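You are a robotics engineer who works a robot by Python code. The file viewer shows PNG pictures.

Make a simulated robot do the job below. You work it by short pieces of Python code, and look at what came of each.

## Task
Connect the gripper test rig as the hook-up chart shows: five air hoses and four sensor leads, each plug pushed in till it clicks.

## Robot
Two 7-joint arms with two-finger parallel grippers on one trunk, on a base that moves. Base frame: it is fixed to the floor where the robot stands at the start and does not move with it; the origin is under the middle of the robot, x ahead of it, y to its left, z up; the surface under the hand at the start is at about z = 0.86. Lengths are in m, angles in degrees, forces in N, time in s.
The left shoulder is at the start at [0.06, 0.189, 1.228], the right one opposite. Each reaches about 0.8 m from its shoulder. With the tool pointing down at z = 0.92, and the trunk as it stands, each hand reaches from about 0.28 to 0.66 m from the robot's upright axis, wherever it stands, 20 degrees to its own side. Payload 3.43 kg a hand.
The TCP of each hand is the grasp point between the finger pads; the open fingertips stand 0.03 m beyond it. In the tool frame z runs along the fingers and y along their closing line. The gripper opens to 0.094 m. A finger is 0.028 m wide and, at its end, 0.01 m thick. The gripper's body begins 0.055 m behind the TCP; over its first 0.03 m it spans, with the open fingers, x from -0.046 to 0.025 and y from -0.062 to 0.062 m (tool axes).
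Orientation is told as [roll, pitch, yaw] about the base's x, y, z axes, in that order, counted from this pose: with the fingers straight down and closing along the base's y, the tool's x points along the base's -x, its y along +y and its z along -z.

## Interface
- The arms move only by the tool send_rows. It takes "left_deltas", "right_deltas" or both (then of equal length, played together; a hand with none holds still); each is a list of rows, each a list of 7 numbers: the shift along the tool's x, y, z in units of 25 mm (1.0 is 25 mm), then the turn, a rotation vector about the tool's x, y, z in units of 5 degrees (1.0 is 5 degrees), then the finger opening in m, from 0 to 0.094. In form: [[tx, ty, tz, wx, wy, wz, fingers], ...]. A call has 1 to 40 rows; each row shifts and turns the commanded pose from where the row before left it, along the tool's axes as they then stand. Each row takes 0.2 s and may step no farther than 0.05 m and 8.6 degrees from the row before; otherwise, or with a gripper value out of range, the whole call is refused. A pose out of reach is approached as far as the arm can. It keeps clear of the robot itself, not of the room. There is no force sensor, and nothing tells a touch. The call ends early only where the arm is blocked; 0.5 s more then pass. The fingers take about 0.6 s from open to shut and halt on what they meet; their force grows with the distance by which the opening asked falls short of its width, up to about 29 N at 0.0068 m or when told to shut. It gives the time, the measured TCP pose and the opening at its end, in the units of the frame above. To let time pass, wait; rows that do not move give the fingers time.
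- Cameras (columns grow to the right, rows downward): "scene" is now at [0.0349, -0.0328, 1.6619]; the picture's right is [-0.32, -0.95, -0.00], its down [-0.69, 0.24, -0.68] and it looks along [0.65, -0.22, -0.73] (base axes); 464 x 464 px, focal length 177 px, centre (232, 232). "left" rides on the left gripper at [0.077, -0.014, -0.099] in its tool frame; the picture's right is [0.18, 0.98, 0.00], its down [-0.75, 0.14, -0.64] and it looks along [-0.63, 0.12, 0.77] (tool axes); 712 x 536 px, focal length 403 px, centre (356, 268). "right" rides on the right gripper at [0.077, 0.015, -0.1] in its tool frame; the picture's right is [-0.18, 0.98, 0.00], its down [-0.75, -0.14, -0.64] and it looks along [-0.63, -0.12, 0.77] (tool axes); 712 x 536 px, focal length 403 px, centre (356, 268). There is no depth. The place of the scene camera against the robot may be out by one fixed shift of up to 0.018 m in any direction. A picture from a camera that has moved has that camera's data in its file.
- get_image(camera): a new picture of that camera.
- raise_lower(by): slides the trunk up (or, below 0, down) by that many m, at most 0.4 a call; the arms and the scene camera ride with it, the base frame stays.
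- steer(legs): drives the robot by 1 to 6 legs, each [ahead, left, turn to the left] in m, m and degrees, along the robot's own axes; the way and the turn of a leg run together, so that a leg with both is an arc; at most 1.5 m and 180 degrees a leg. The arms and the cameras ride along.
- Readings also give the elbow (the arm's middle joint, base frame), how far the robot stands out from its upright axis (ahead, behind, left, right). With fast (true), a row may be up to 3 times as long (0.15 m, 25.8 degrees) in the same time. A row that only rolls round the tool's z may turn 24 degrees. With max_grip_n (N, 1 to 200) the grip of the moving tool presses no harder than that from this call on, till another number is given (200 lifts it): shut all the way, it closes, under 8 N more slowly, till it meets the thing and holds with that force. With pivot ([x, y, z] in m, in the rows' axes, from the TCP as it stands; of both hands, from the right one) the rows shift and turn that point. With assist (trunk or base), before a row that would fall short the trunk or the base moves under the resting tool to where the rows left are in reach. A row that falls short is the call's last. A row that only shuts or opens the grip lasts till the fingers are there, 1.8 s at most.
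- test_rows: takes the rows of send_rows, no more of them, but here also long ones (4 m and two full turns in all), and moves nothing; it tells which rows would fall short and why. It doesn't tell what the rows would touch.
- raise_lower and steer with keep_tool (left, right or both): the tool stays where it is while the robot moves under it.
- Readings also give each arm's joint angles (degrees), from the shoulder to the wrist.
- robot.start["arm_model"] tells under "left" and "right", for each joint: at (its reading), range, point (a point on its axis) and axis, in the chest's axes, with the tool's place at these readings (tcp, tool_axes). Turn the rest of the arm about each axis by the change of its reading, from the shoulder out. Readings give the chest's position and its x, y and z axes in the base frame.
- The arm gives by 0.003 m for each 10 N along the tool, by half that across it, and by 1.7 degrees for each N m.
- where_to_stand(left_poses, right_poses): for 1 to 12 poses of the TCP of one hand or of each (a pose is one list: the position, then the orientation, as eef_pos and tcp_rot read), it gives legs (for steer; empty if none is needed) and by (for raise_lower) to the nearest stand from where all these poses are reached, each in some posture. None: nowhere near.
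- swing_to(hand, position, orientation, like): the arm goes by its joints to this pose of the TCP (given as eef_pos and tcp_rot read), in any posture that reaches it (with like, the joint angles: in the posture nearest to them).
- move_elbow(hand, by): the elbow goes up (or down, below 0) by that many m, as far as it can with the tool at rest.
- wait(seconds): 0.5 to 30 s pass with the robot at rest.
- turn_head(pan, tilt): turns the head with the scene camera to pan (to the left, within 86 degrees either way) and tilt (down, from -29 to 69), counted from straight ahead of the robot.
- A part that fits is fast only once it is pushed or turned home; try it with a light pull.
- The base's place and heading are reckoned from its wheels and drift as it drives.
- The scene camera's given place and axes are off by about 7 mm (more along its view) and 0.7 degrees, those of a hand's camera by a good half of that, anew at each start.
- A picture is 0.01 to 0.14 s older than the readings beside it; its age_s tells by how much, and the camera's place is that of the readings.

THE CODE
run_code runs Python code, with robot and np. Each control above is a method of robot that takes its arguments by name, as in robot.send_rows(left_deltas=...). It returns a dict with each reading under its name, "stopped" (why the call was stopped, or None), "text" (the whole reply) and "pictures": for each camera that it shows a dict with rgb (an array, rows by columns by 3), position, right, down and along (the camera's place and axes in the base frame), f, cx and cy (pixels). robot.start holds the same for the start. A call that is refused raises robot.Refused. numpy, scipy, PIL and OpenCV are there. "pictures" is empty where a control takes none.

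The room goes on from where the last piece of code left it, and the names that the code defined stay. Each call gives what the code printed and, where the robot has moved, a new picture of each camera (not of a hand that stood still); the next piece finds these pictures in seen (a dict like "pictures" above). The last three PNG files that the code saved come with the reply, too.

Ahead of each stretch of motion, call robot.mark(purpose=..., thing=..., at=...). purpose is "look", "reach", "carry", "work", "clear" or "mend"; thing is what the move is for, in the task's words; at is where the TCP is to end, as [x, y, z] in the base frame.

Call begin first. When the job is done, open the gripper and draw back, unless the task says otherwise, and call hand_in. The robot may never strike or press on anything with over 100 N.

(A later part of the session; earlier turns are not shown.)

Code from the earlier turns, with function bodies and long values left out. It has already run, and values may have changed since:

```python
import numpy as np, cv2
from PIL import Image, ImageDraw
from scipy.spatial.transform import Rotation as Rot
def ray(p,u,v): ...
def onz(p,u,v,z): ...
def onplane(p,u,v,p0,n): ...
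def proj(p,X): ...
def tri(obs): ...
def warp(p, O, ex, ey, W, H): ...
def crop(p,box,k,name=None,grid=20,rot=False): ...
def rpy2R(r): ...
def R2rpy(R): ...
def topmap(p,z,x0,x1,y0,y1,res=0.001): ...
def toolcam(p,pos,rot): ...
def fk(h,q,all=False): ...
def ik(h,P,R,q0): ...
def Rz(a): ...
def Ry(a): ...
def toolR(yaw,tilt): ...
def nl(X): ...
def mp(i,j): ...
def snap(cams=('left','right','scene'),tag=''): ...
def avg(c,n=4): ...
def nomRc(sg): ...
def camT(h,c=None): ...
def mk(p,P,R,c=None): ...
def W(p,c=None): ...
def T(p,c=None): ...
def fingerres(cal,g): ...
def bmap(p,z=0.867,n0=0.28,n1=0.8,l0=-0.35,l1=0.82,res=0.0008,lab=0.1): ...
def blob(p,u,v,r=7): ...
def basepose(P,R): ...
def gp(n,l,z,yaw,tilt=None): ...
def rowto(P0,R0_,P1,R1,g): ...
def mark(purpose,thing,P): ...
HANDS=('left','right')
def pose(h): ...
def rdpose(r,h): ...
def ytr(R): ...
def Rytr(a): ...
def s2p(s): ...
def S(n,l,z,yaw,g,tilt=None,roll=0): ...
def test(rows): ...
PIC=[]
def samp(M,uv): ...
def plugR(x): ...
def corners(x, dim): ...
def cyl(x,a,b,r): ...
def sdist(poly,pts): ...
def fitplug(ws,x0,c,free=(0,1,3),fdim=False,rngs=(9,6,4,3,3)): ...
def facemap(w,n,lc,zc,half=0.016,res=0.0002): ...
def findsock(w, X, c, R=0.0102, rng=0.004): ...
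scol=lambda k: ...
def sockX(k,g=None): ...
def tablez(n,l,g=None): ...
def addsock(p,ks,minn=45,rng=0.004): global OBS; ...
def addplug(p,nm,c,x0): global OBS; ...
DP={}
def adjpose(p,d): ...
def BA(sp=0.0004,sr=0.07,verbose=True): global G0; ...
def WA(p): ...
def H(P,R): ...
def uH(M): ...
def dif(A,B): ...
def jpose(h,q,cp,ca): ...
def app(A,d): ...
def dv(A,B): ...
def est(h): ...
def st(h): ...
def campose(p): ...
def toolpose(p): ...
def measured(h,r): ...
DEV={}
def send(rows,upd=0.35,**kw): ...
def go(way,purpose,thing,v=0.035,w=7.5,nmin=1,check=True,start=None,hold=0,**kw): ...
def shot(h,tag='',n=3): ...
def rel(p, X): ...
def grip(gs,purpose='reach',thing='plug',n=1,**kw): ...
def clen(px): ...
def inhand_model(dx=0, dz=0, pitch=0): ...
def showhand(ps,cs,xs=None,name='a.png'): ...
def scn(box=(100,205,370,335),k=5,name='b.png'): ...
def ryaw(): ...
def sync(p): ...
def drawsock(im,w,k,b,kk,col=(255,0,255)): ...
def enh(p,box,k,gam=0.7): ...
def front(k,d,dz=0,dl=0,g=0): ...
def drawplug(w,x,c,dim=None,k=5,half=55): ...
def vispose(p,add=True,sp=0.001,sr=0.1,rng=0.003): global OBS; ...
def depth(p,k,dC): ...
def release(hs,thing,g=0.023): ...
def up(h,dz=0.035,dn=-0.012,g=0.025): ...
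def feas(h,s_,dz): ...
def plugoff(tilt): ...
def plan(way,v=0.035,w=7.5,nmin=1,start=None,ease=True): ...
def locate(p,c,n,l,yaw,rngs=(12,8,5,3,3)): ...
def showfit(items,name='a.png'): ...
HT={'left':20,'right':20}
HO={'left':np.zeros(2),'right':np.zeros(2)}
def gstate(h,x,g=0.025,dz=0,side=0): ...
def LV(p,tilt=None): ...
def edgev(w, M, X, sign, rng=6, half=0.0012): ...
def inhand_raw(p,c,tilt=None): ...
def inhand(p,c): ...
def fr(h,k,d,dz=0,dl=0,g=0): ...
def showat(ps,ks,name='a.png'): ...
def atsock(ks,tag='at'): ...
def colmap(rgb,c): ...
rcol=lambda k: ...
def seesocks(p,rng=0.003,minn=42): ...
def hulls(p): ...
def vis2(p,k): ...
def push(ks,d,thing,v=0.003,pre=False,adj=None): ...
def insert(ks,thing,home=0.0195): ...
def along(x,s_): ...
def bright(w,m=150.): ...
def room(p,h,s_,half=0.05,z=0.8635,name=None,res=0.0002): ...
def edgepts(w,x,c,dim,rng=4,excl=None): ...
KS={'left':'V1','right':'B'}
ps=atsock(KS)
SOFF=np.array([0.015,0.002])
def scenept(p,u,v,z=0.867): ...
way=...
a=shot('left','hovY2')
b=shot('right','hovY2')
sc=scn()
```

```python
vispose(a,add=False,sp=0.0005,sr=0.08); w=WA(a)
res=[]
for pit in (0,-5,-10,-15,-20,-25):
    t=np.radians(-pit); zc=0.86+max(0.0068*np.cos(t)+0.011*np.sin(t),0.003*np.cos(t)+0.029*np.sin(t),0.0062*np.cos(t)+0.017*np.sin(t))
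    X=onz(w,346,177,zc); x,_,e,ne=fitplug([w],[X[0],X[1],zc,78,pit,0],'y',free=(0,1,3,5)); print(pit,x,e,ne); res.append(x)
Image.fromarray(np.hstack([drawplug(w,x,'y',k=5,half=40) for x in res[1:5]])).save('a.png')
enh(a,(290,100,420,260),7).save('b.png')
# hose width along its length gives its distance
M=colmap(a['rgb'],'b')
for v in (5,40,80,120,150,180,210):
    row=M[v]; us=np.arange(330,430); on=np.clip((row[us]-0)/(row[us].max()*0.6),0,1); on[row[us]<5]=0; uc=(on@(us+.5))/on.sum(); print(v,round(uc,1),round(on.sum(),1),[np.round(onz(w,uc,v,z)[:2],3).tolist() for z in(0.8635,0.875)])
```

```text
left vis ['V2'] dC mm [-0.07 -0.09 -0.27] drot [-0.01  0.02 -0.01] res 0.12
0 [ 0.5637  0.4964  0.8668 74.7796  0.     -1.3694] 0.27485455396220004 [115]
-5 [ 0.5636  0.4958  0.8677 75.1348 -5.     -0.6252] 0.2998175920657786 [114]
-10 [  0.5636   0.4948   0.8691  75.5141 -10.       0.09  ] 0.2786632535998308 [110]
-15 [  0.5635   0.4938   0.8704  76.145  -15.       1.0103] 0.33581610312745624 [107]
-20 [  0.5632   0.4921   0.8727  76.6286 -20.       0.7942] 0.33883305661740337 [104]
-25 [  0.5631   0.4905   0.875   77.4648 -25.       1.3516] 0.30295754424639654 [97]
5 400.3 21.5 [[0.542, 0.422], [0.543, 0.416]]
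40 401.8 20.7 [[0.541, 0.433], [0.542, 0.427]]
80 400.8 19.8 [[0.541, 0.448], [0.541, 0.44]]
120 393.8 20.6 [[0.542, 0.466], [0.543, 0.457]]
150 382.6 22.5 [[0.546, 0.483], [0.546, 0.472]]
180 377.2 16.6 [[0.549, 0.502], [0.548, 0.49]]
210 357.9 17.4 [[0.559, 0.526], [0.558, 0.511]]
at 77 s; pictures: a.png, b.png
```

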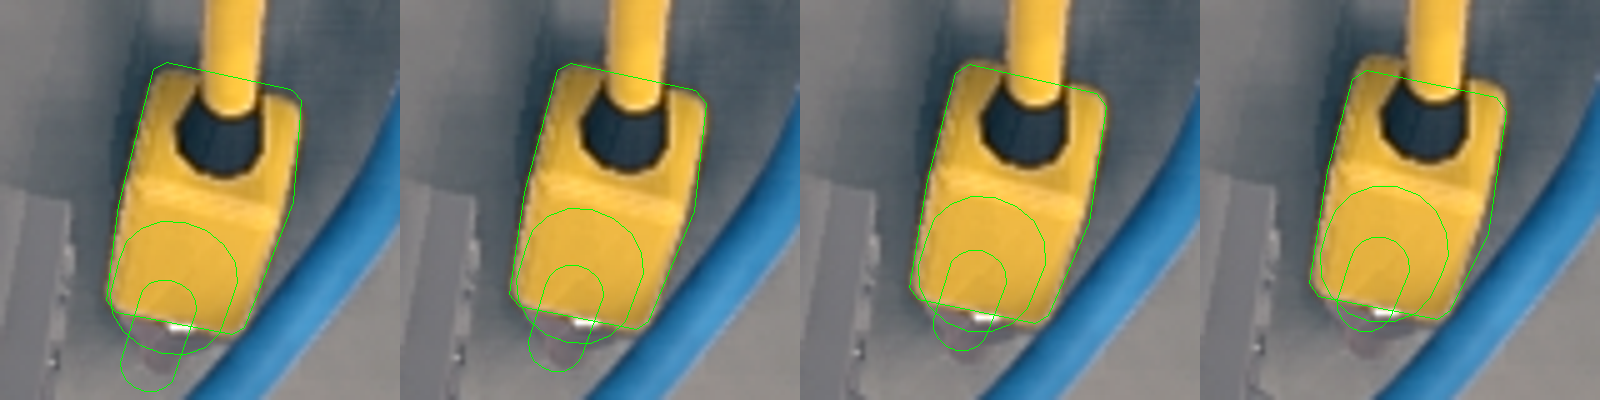

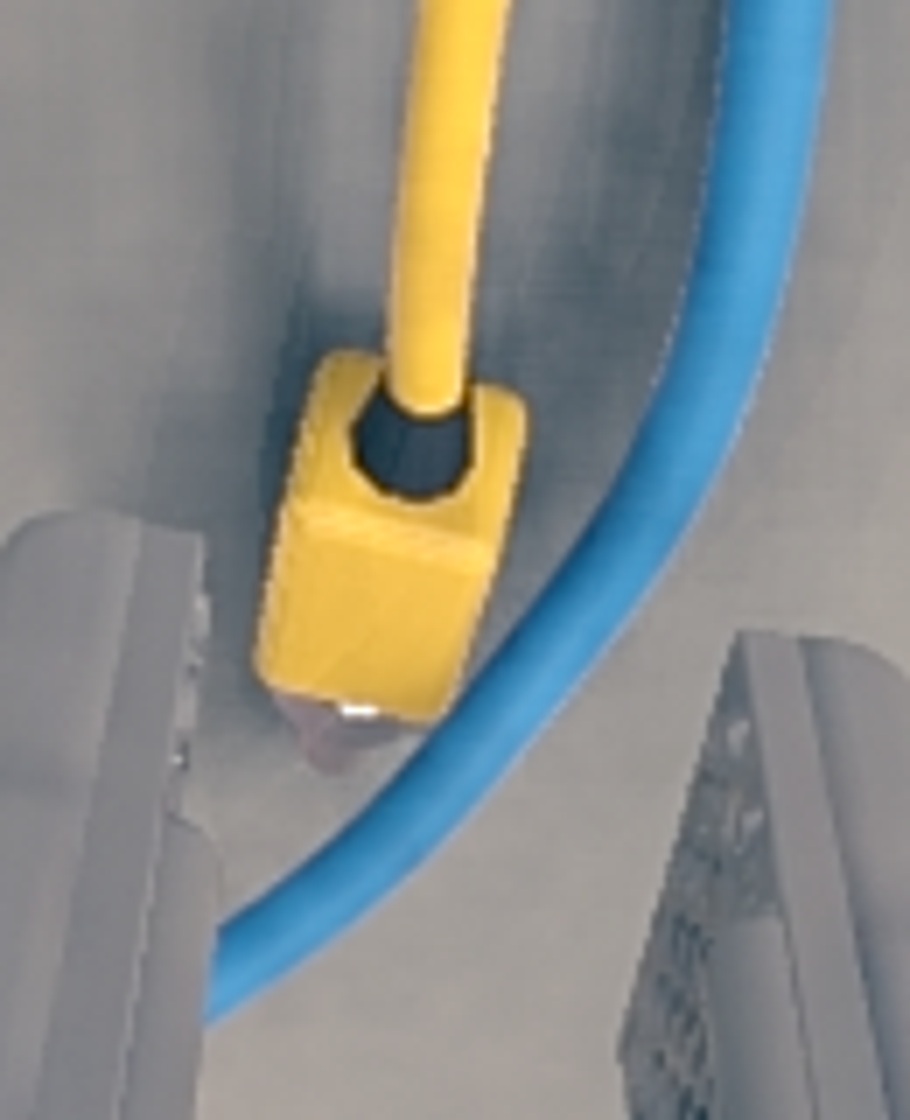

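```python
def trace(p,c,vs,u0,u1,diam=None,z=None):
    w=WA(p); f=p['rgb'].astype(float); M=colmap(p['rgb'],c)/(f.sum(2)+60); out=[]
    def edges(v):
        row=M[v-1:v+2,u0:u1].mean(0); k=np.argmax(row); bg=np.median(row); th=bg+0.5*(np.percentile(row[max(0,k-5):k+6],60)-bg)
        i=k
        while i>0 and row[i]>th: i-=1
        j=k
        while j<len(row)-1 and row[j]>th: j+=1
        return u0+.5+i+(th-row[i])/(row[i+1]-row[i]),u0+.5+j-(th-row[j])/(row[j-1]-row[j])
    for v in vs:
        (a1,b1),(a2,b2)=edges(v-4),edges(v+4)
        n1=np.cross(ray(w,a1,v-3.5),ray(w,a2,v+4.5)); n1/=np.linalg.norm(n1)
        rb=ray(w,(b1+b2)/2,v+.5); ang=abs(np.arcsin(n1@rb)); uc=(a1+b1+a2+b2)/4; d=ray(w,uc,v+.5)
        if diam: X=w['position']+d*diam/ang; out.append(X)
        else: X=onz(w,uc,v+.5,z); out.append(np.linalg.norm(X-w['position'])*ang)
    return np.array(out)
print('yellow d',trace(PIC[26],'y',(20,40,60),335,400,z=0.8635),'blue d',trace(PIC[38],'b',(15,35,55),360,420,z=0.8645))
dy=trace(PIC[26],'y',(20,40,60),335,400,z=0.8635).mean(); db=trace(PIC[38],'b',(15,35,55),360,420,z=0.8645).mean()
print(trace(a,'y',(10,30,50,70,90,110,130),325,395,diam=dy))
print(trace(a,'b',(10,30,50,70,90,110,130,160,190),360,440,diam=db))
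```

```text
yellow d [0.0045 0.0046 0.0045] blue d [0.0059 0.0059 0.0061]
[[0.5517 0.4194 0.8717]
 [0.5526 0.4248 0.8729]
 [0.5538 0.4322 0.8713]
 [0.5549 0.439  0.8718]
 [0.5561 0.4466 0.8721]
 [0.5574 0.4557 0.8714]
 [0.5581 0.4613 0.8761]]
[[0.5418 0.4255 0.8598]
 [0.541  0.431  0.8616]
 [0.5404 0.4365 0.864 ]
 [0.5399 0.4447 0.8629]
 [0.5398 0.4517 0.8646]
 [0.5401 0.4597 0.866 ]
 [0.5405 0.474  0.8608]
 [0.5436 0.4899 0.8625]
 [0.552  0.5087 0.8644]]
at 77 s; pictures: none, as the robot has not moved
```

```python
sync(a); a1=a
xl=np.array([0.5635,0.4943,0.8697,75.8,-12.5,0])
def gstate(h,x,g=0.025,dz=0,side=0):
    o=plugoff(HT[h]); Rp=Rot.from_euler('ZY',[x[3],-x[4]],degrees=True).as_matrix()
    return S(*(x[:3]+Rp@np.array([-o[0],side,-o[1]])+[0,0,dz]),x[3],g,HT[h]+x[4])
r=go({'left':[gstate('left',xl,0.023,dz=0.016)]},'reach','sensor lead plug',v=0.012)
a=shot('left','lowY2'); vispose(a,add=False,sp=0.0004,sr=0.08)
x,_,e,ne=fitplug([WA(a1),WA(a)],xl,'y',free=(0,1,2,3,4,5),rngs=(6,4,3,3)); print(x,e,ne)
x1,_,e,ne=fitplug([WA(a)],xl,'y',free=(0,1,3,4,5),rngs=(6,4,3,3)); print(x1,e,ne)
Image.fromarray(np.hstack([drawplug(WA(a1),x,'y',k=5,half=50),drawplug(WA(a),x,'y',k=5,half=50),drawplug(WA(a),x1,'y',k=5,half=50)])).save('a.png')
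```

```text
left 4 rows t=78.6 at [0.5639 0.4943 0.8855] [75.8  7.5 -0. ] dev [ 1.1  0.3 -0.7] [-0.  -0.1  0.1] open 0.0242
no sockets seen
[ 0.5636  0.4954  0.8686 75.7204 -8.3001 -0.4379] 0.272968384121441 [112, 134]
[ 0.5636  0.4946  0.8697 76.1512 -9.4563  0.1918] 0.243911569947727 [134]
at 79 s; pictures: scene, left, a.png
```

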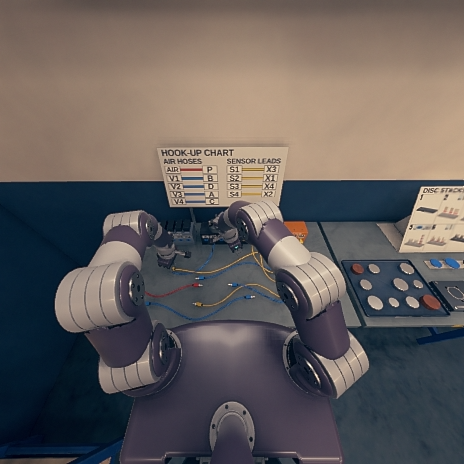

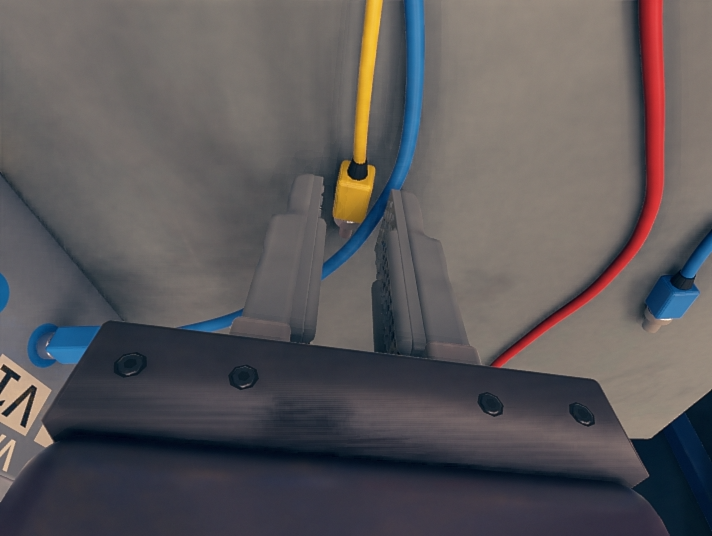

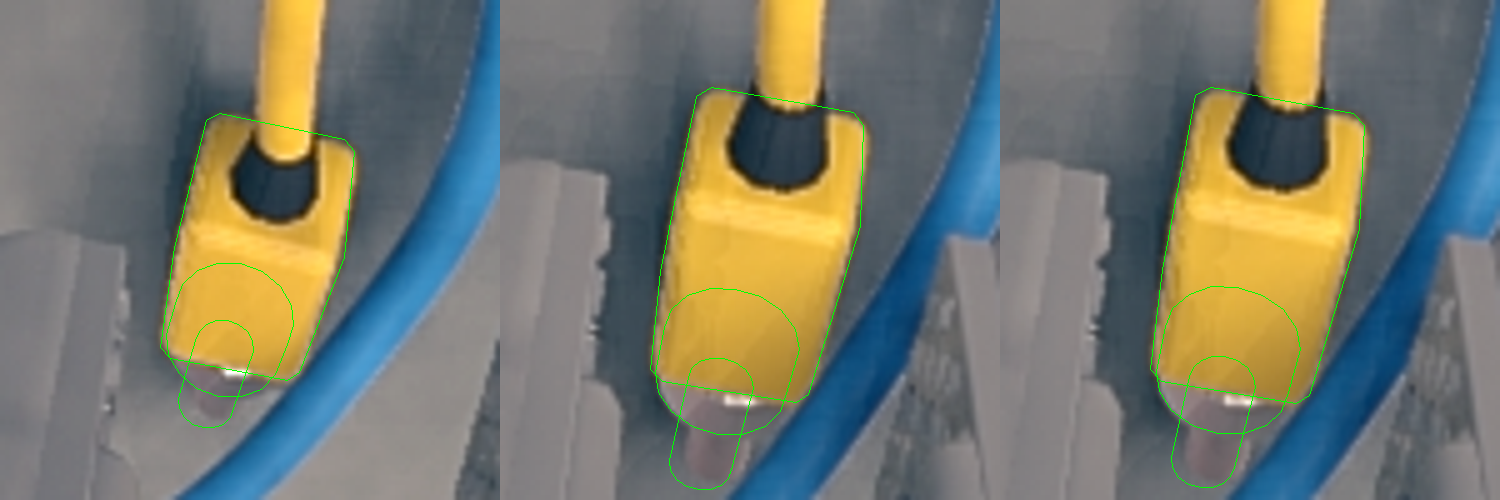

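```python
xl=np.array([0.5636,0.495,0.8692,76,-11,0])
r=go({'left':[gstate('left',xl,0.020,side=-0.0015)]},'reach','sensor lead plug',v=0.008,upd=0)
a=shot('left','lowY2b'); print(inhand_raw(a,'y'))
if DEV['left'][2]<0.0025:
    r=grip({'left':0},thing='sensor lead plug')
    a=shot('left','gripY2'); inhand(a,'y'); showhand([a],'y',[HO['left']])
```

```text
left 4 rows t=80.2 at [0.565  0.4946 0.8692] [76.  9. -0.] dev [ 0.  -1.7  2. ] [-0.1  0.  -0.2] open 0.0202
(np.float64(-0.8021597643759955), np.float64(-2.3371653777022714))
grip {'left': (0.013, array([ 1.1, -1.2,  1.4]))} 80.9
left in hand: ft -2.12 bt -3.87 offset f,up [-0.4  -1.07]
at 81 s; pictures: scene, left, a.png
```

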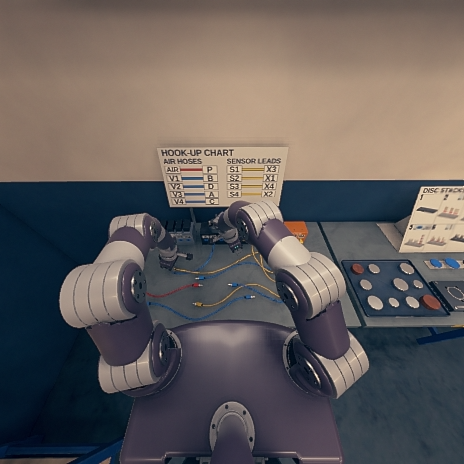

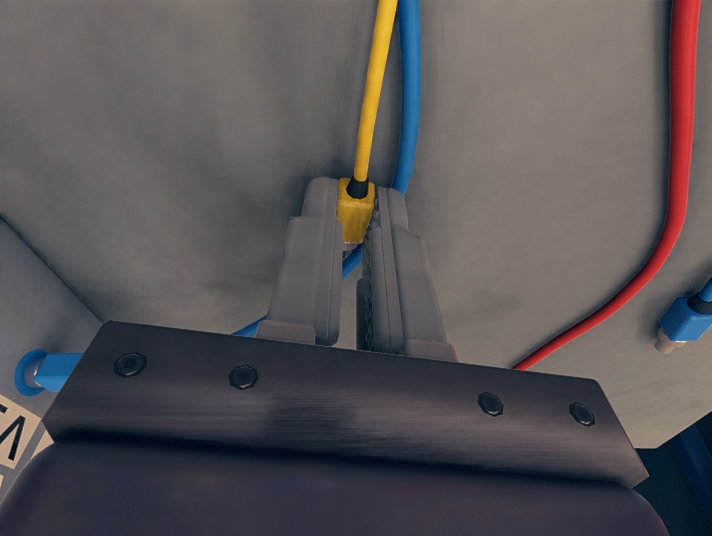

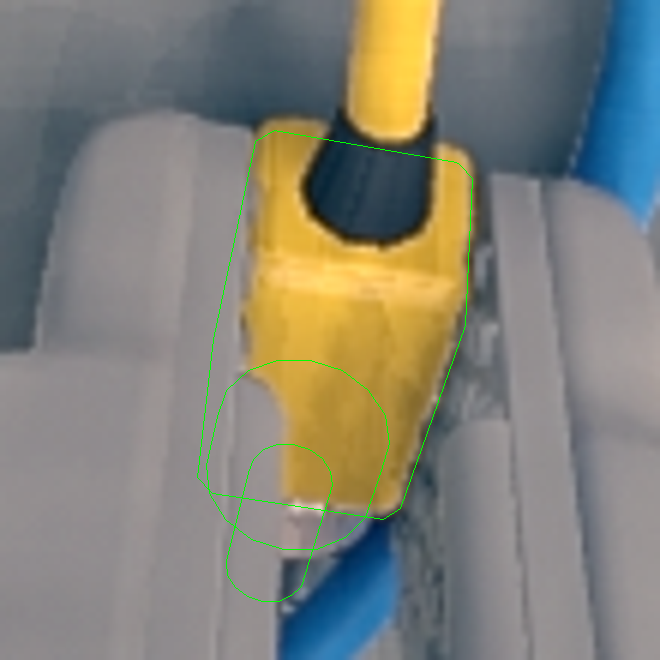

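```python
HT['left']=16.0
ft,bt=inhand_raw(a,'y'); print(ft,bt)
print('Y2r now',onz(W(b),388,248,0.867))
r=go({'left':[S(0.567,0.50,0.895,78,0,12),S(0.59,0.545,0.925,85,0,16),S(0.60,0.605,0.925,88,0,16)]},'carry','sensor lead',v=[0.012,0.02,0.018])
b=shot('right','hovY2r'); sc=scn()
bmap(bright(WA(b),150),0.866,0.54,0.72,0.06,0.28,0.0003,0.02).save('a.png')
```

```text
-2.6114757086960054 -3.14564339689892
Y2r now [0.6703 0.0402 0.867 ]
left 10 rows t=83.5 at [0.6001 0.6051 0.9252] [88.  16.  -0.1] dev [0.2 0.4 0.6] [-0.1 -0.2  0.1] open 0.013
at 83 s; pictures: scene, left, b.png, a.png
```

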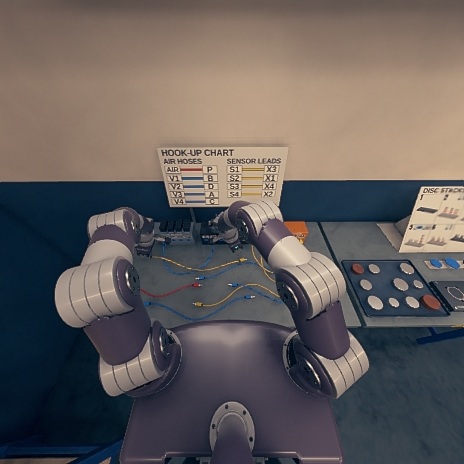

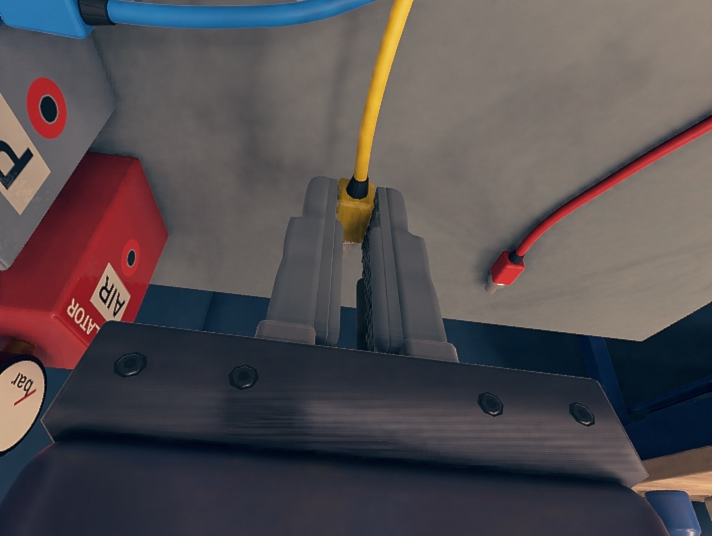

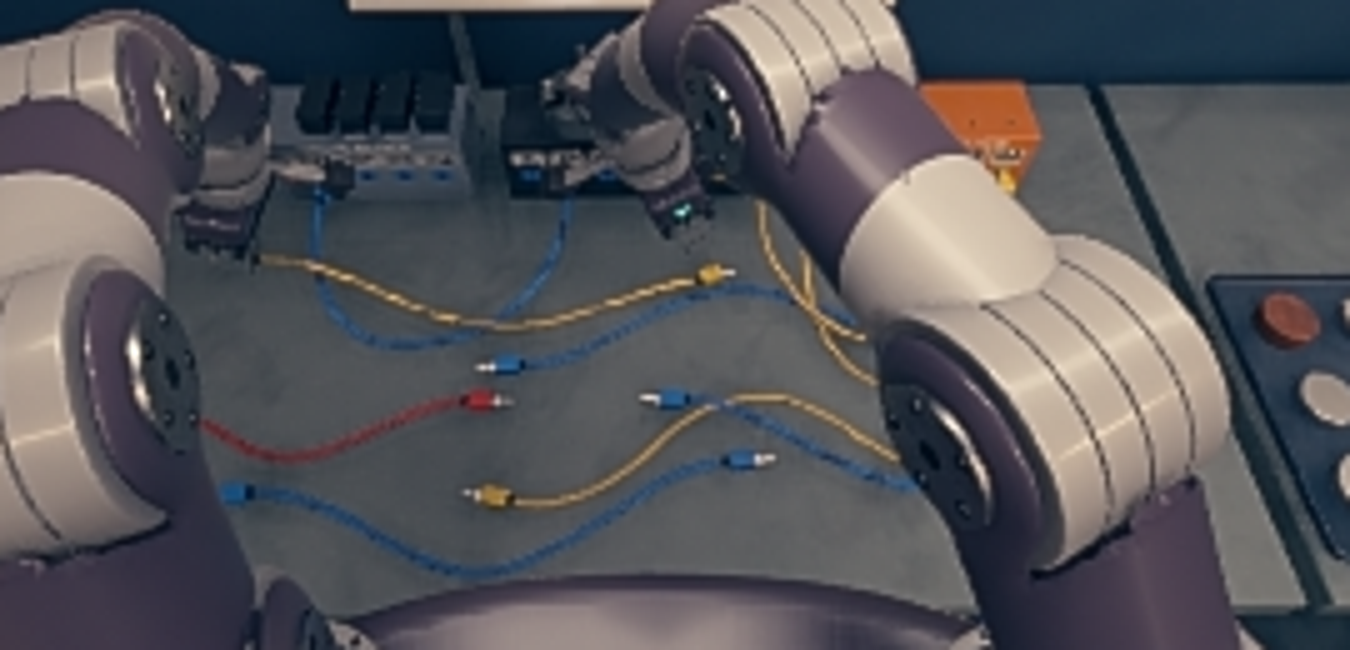

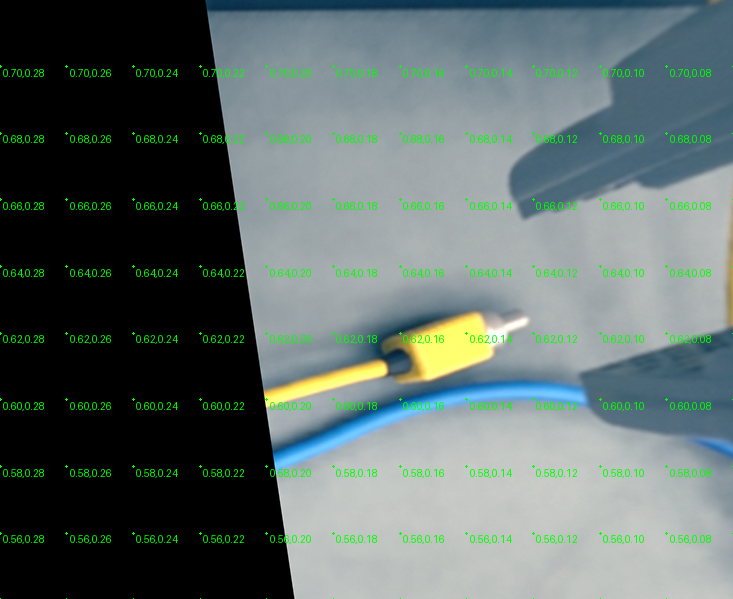

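```python
vispose(b,add=False,sp=0.0005,sr=0.08); sync(b); b['pose']=est('right'); DP.pop(b['id'],None)
xr=locate(b,'y',0.6145,0.153,-75); HT['right']=17
Image.fromarray(np.hstack([room(b,'right',gstate('right',xr,0.026,side=0.015))[:500],drawplug(W(b),xr,'y',k=5,half=50)])).save('b.png')
r=go({'right':[gstate('right',xr,0.026,dz=0.022,side=0.002),gstate('right',xr,0.026,dz=0.0072,side=0.003),gstate('right',xr,0.026,dz=0.0068,side=0.015),gstate('right',xr,0.026,side=0.015)]},'reach','sensor lead plug',v=[0.025,0.008,0.006,0.005],upd=0)
b=shot('right','lowY2r'); xr2=locate(b,'y',xr[0]+0.009,xr[1]+0.002,-75); print(st('right'))
showfit([(b,xr2,'y')])
```

```text
right vis ['D', 'S1', 'S2'] dC mm [-0.16  0.02 -0.41] drot [-0.02  0.02  0.03] res 0.35
right plug [  0.6151   0.1501   0.8665 -70.0459] err 0.72 [116]
right 9 rows t=85.6 at [0.6292 0.1554 0.8658] [-70.  17.   0.] dev [-0.6  0.6  0.1] [-0.1  0.1  0.4] open 0.0269
right plug [  0.6235   0.1525   0.8665 -69.3851] err 0.41 [151]
[  0.6292   0.1554   0.8658 -70.0459  17.       0.       0.026 ]
at 86 s; pictures: scene, right, b.png, a.png
```

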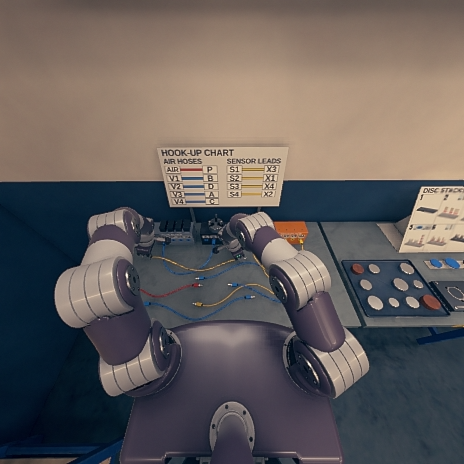

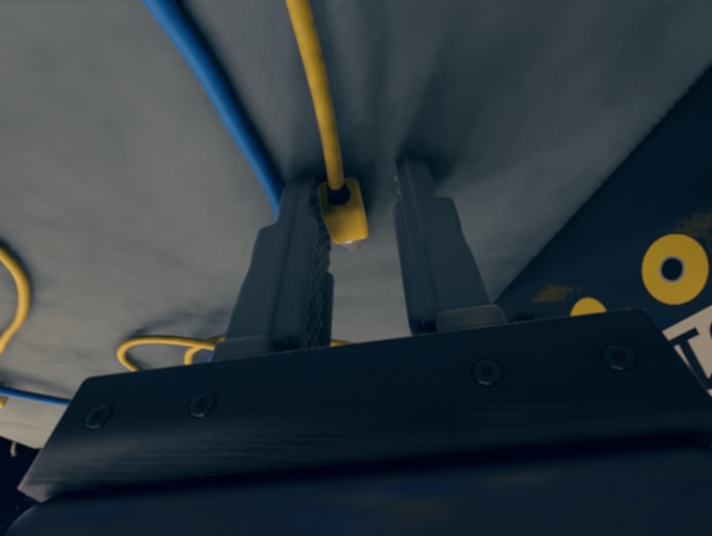

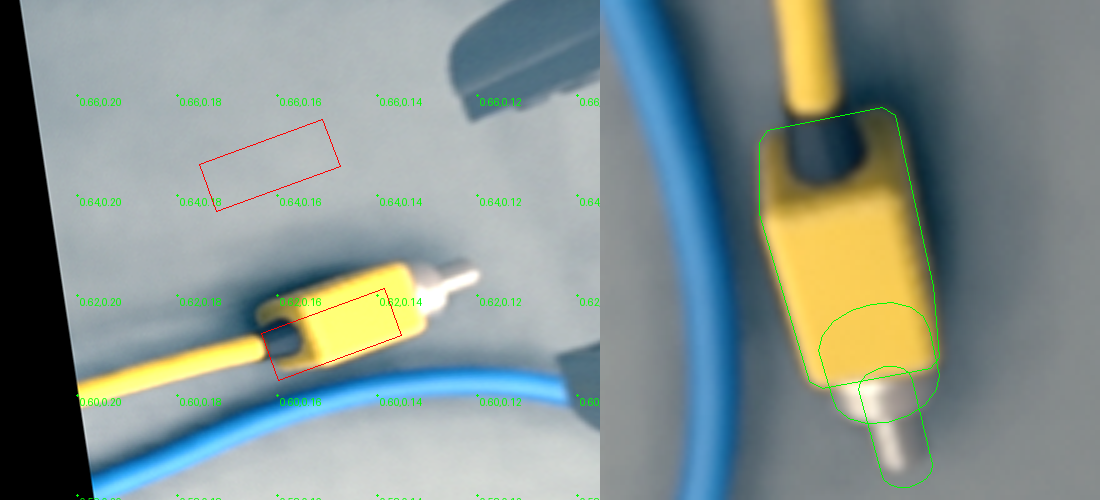

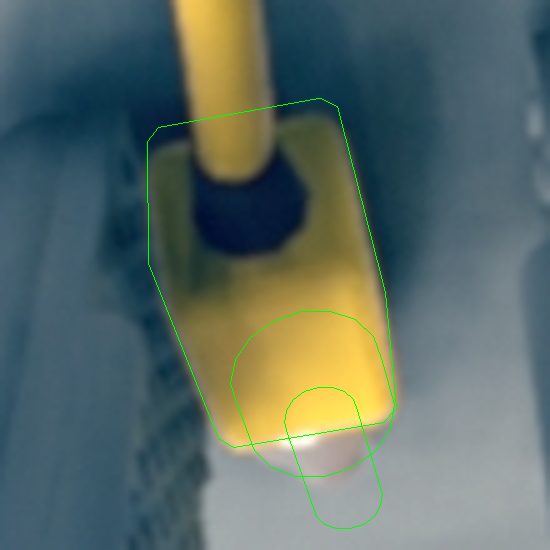

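```python
def zrest(pit,zt=0.86):
    t=np.radians(abs(pit)); return zt+max(0.0066*np.cos(t)+0.0105*np.sin(t),(0.003*np.cos(t)+0.028*np.sin(t)) if pit<0 else 0)
def pitchscan(p,c,x0,pits,name='a.png',half=45):
    w=WA(p); res=[]; cu=proj(w,np.array(x0[:3]))
    for pit in pits:
        zc=zrest(pit,tablez(*x0[:2])); X=onz(w,*cu,zc); x,_,e,ne=fitplug([w],[X[0],X[1],zc,x0[3],pit,0],c,free=(0,1,3,5),rngs=(7,5,3,3)); print(pit,x,round(e,2),ne); res.append(x)
    Image.fromarray(np.hstack([drawplug(w,x,c,k=4,half=half) for x in res])).save(name); return res
b=shot('right','lowY2r',6); vispose(b,add=False,sp=0.0004,sr=0.08)
res=pitchscan(b,'y',xr2,(-4,-8,-11,-14),half=50)
enh(b,(290,140,410,270),7,0.7).save('b.png')
```

```text
right vis ['S1'] dC mm [ 0.29  0.79 -0.26] drot [-0.01  0.02  0.03] res 0.25
-4 [  0.6236   0.1541   0.8674 -69.9137  -4.       0.7233] 0.3 [149]
-8 [  0.6236   0.1545   0.868  -70.3327  -8.       0.1243] 0.26 [147]
-11 [  0.6236   0.1548   0.8685 -70.5684 -11.      -0.4418] 0.29 [146]
-14 [  0.6234   0.156    0.8697 -71.2718 -14.      -1.4422] 0.26 [148]
at 86 s; pictures: a.png, b.png
```

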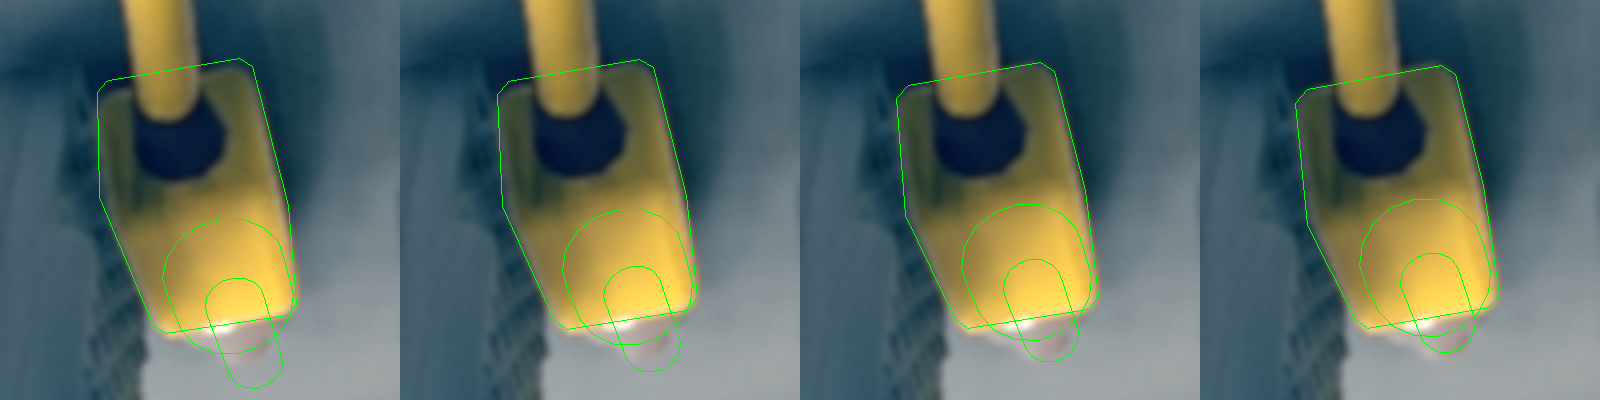

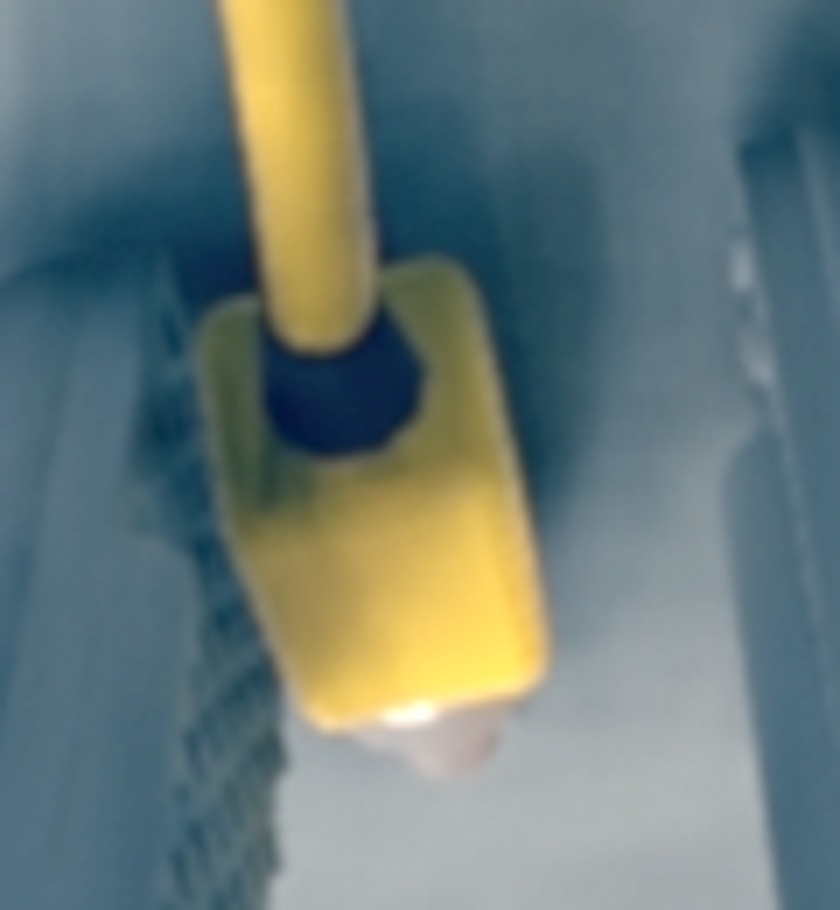

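```python
r=grip({'right':0},thing='sensor lead plug')
HT['right']=28
way={'left':[S(0.60,0.60,0.95,85,0,16),S(0.60,0.50,0.995,70,0,16)],'right':[S(0.625,0.157,0.90,-68,0,20),S(0.62,0.07,0.985,-50,0,26)]}
r=go(way,'carry','sensor lead',v=[0.015,0.03])
a=shot('left','liftY2',4);b=shot('right','liftY2',6)
for t in (24,26,28,30,32): print(t,np.round(inhand_raw(b,'y',t),2))
for t in (14,16,18): print(t,np.round(inhand_raw(a,'y',t),2))
sc=scn()
Image.fromarray(np.hstack([drawplug(LV(a),inhand_model(0,-0.0026),'y',k=6,half=45),drawplug(LV(b),inhand_model(-0.0015,0.002),'y',k=6,half=45)])).save('a.png')
```

```text
grip {'right': (0.0129, array([-0.4,  1.1,  0.8]))} 86.3
left 8 rows t=88.5 at [0.6002 0.4998 0.9947] [70.2 16.  -0. ] dev [ 0.5 -0.5 -0.9] [-0.2 -0.1  0.4] open 0.013
right 8 rows t=88.5 at [0.6203 0.0704 0.9848] [-50.   26.   -0.1] dev [ 0.8  1.3 -0.7] [-0.2  0.1 -0. ] open 0.0129
24 [ 1.33 -3.49]
26 [1.53 1.63]
28 [1.74 1.11]
30 [1.96 3.3 ]
32 [2.21 3.07]
14 [-2.96 -2.71]
16 [-2.71 -3.13]
18 [-2.46 -3.54]
at 89 s; pictures: scene, right, left, b.png, a.png
```

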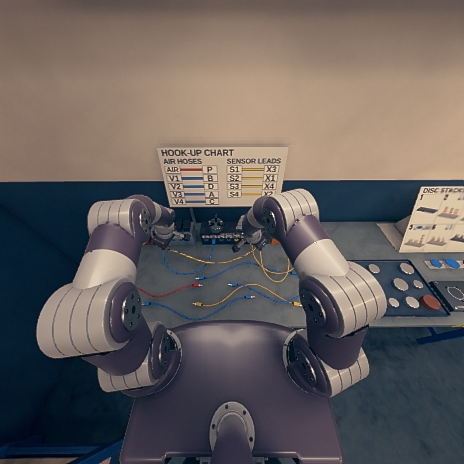

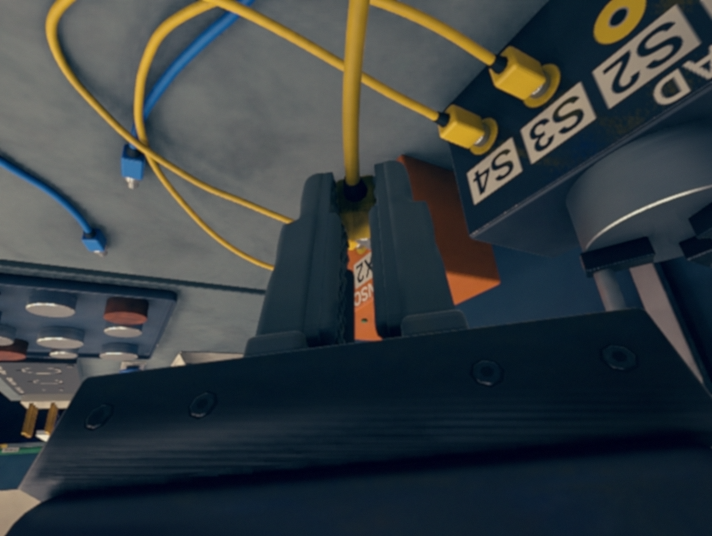

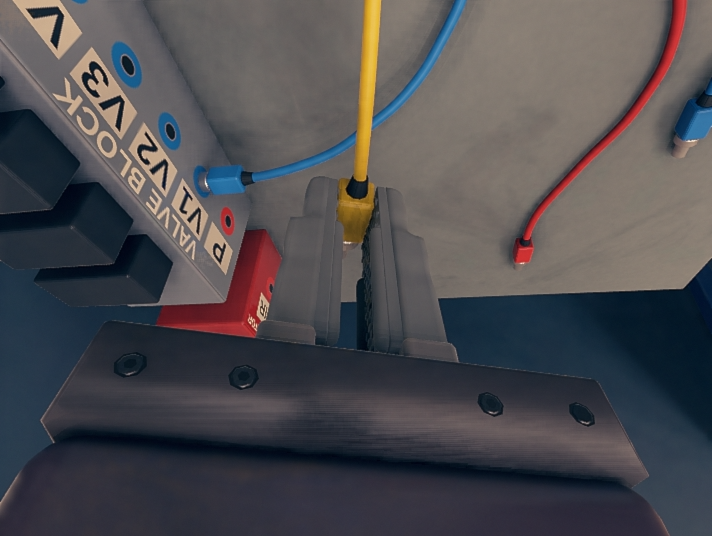

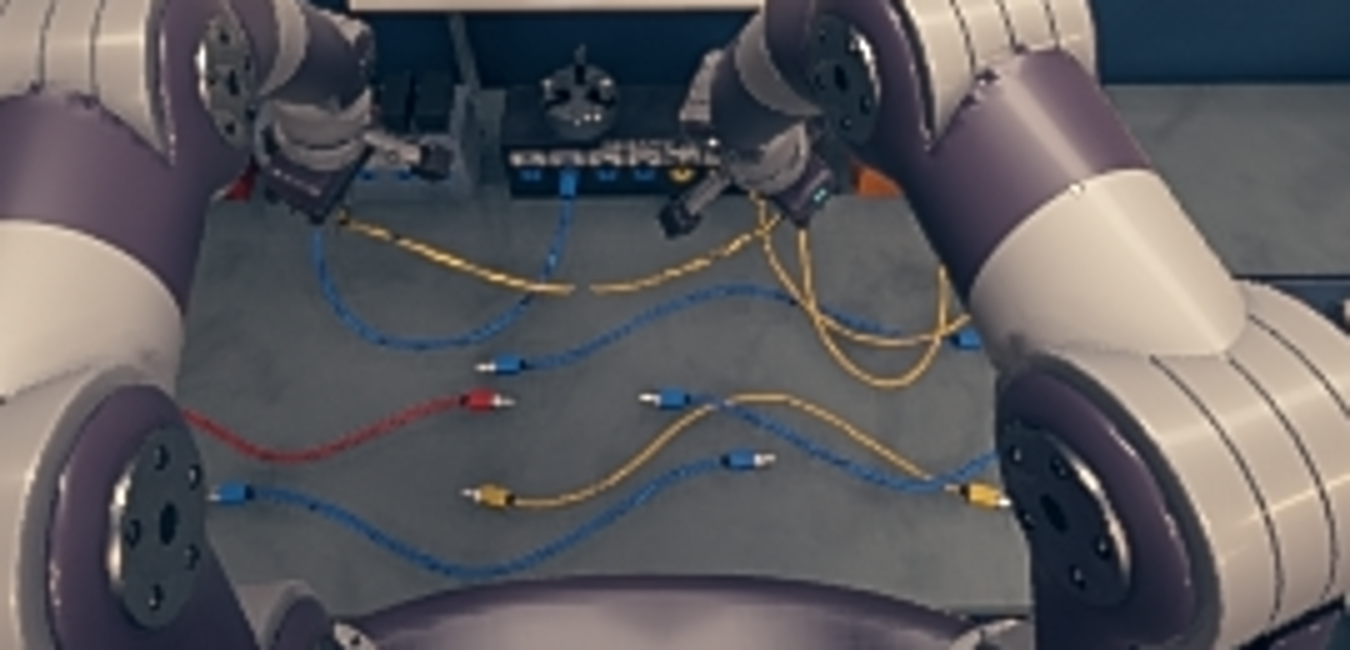

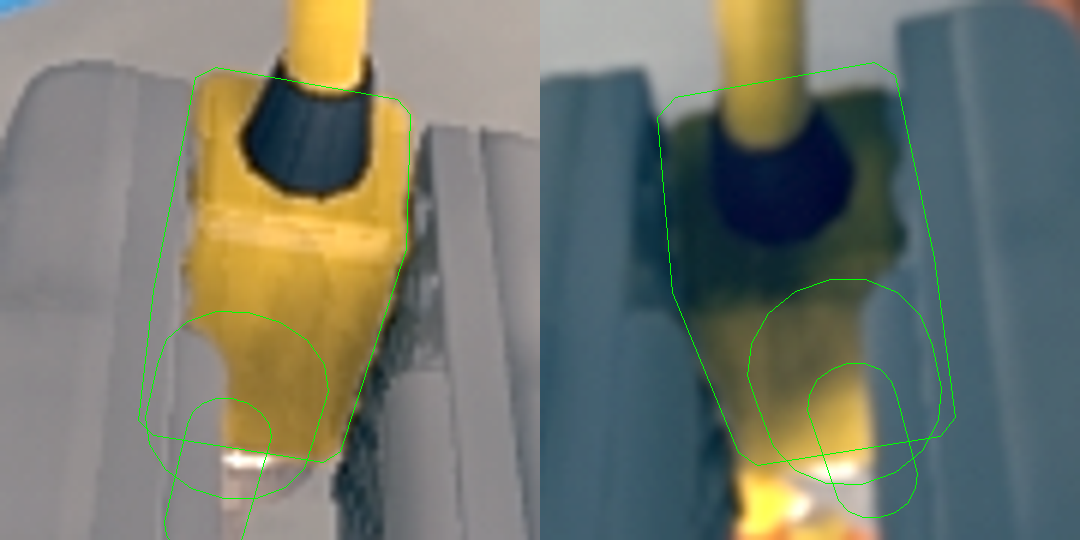

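```python
HT.update(left=16,right=33); HO['left']=np.array([0,-0.0026]); HO['right']=np.array([-0.0015,0.003])
KS={'left':'S2','right':'X1'}
way={'left':[S(0.62,0.25,0.995,25,0,16),fr('left','S2',0.025,0.028),fr('left','S2',0.008)],'right':[S(0.63,-0.06,0.99,-15,0,31),fr('right','X1',0.025,0.028),fr('right','X1',0.008)]}
r=go(way,'carry','sensor lead to S2 and X1',v=[0.038,0.028,0.014])
a=shot('left','atS2',4);b=shot('right','atX1',6); ps=[a,b]
for p in ps:
    if vispose(p,sp=0.0008) is not None: sync(p)
for t in (30,32,34,36): print(t,np.round(inhand_raw(b,'y',t),2))
for t in (14,16,18): print(t,np.round(inhand_raw(a,'y',t),2))
showat(ps,['S2','X1']); sc=scn()
```

```text
left 15 rows t=92.6 at [0.6828 0.1387 0.9067] [ 0.5 16.   0. ] dev [-2.5  1.7  1. ] [ 0.  -0.1 -0.1] open 0.013
right 15 rows t=92.6 at [ 0.6858 -0.0415  0.9008] [ 0.4 33.   0. ] dev [-0.1 -0.7 -1.2] [ 0.1  0.  -0.1] open 0.0129
left vis ['C', 'D'] dC mm [-0.95  1.16  0.28] drot [0.02 0.   0.04] res 0.25
right vis ['X3'] dC mm [-0.48 -0.52 -0.56] drot [ 0.01  0.01 -0.02] res 0.13
30 [2.1  0.89]
32 [2.33 0.41]
34 [ 2.57 -0.05]
36 [ 2.83 -0.5 ]
14 [-2.98 -2.75]
16 [-2.72 -3.17]
18 [-2.47 -3.58]
at 93 s; pictures: scene, right, left, a.png, b.png
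```

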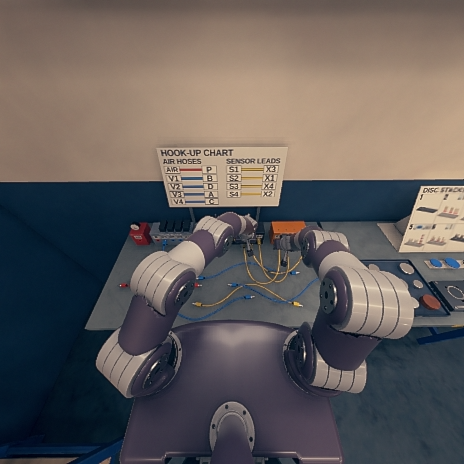

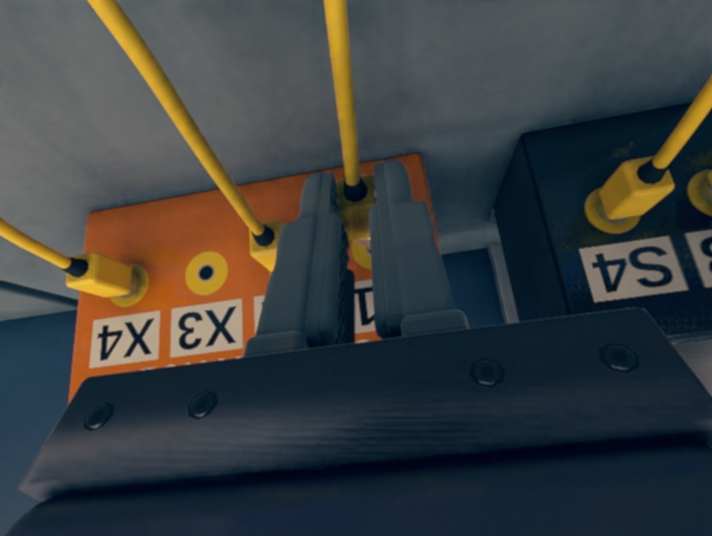

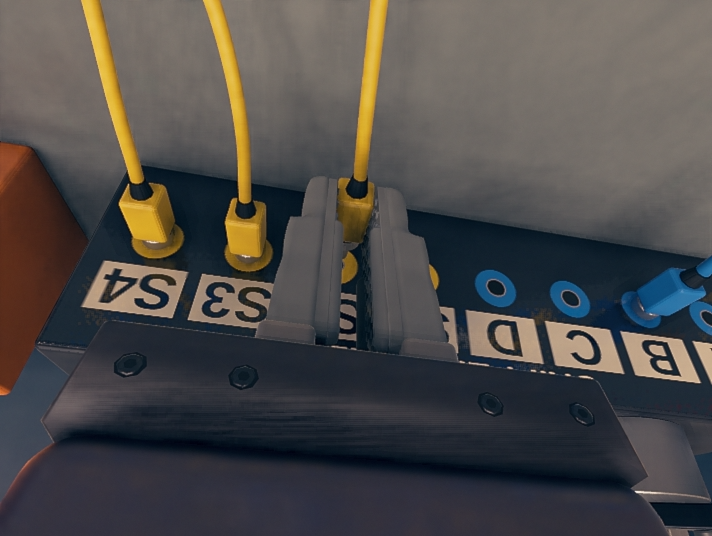

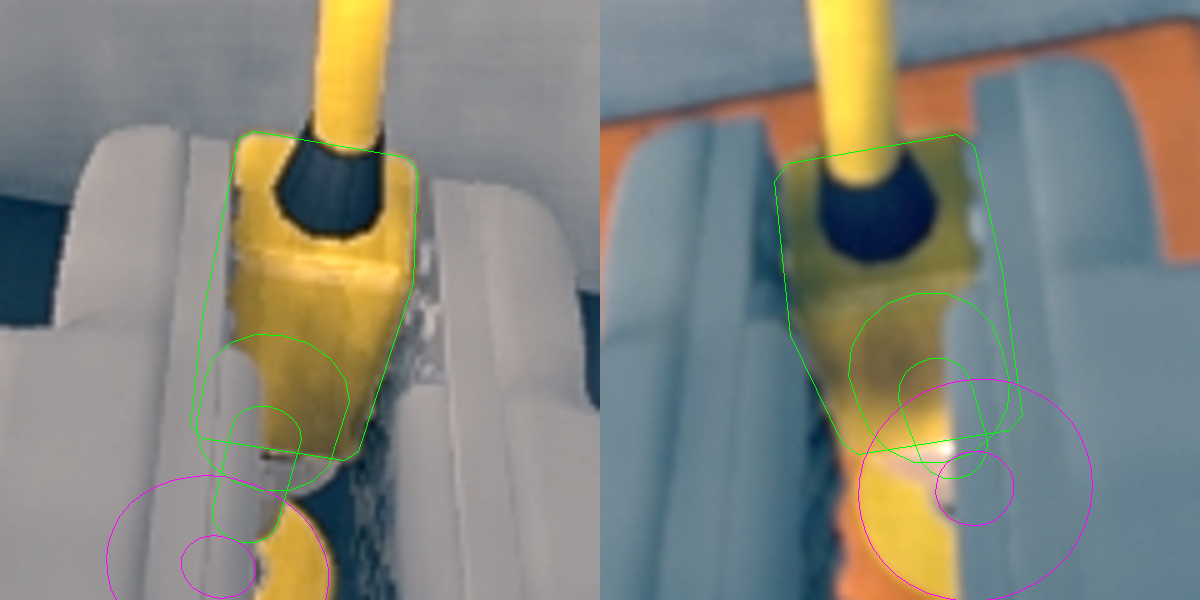

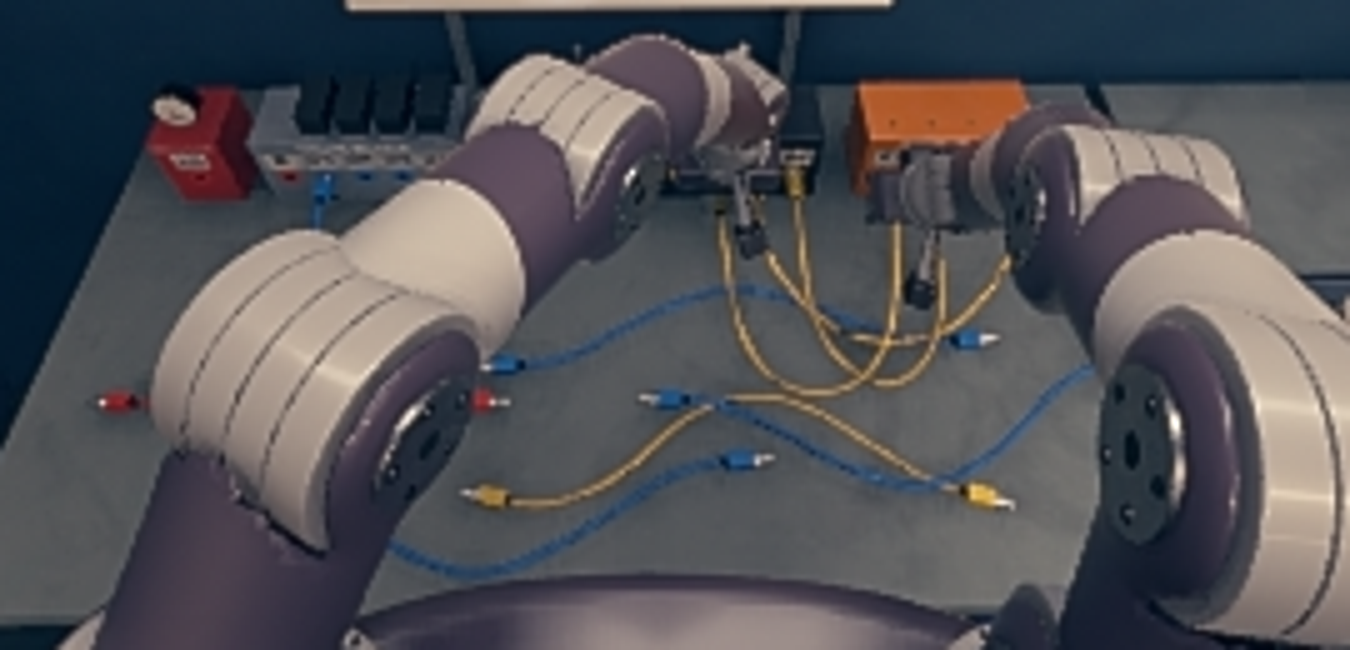

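```python
HT['right']=28.5
print(inhand_raw(b,'y'))
HO['right']=np.array([-0.0012,0.0025]); HO['left']=np.array([0,-0.0024])
showat(ps,['S2','X1'])
# seating depth of the plugs already in, from their bodies
for p,ks in ((a,['S3','S4','B']),(b,['X4','S4'])):
    for k in ks:
        X=sockX(k); x,_,e,ne=fitplug([WA(p)],[X[0]-0.017,X[1],X[2],ryaw(),0,0],scol(k),free=(0,5),rngs=(5,3,3)); print(k,'centre to face %.1f mm'%((X[0]-x[0])*1000),round(x[5],1),round(e,2),ne)
```

```text
(np.float64(1.940134835151094), np.float64(1.2649392345359303))
S3 centre to face 17.4 mm 6.7 0.29 [127]
S4 centre to face 17.2 mm -1.7 0.56 [138]
B centre to face 17.3 mm 1.1 0.92 [133]
X4 centre to face 17.7 mm -0.8 0.67 [85]
S4 centre to face 18.8 mm 3.0 1.09 [165]
at 93 s; pictures: a.png
```

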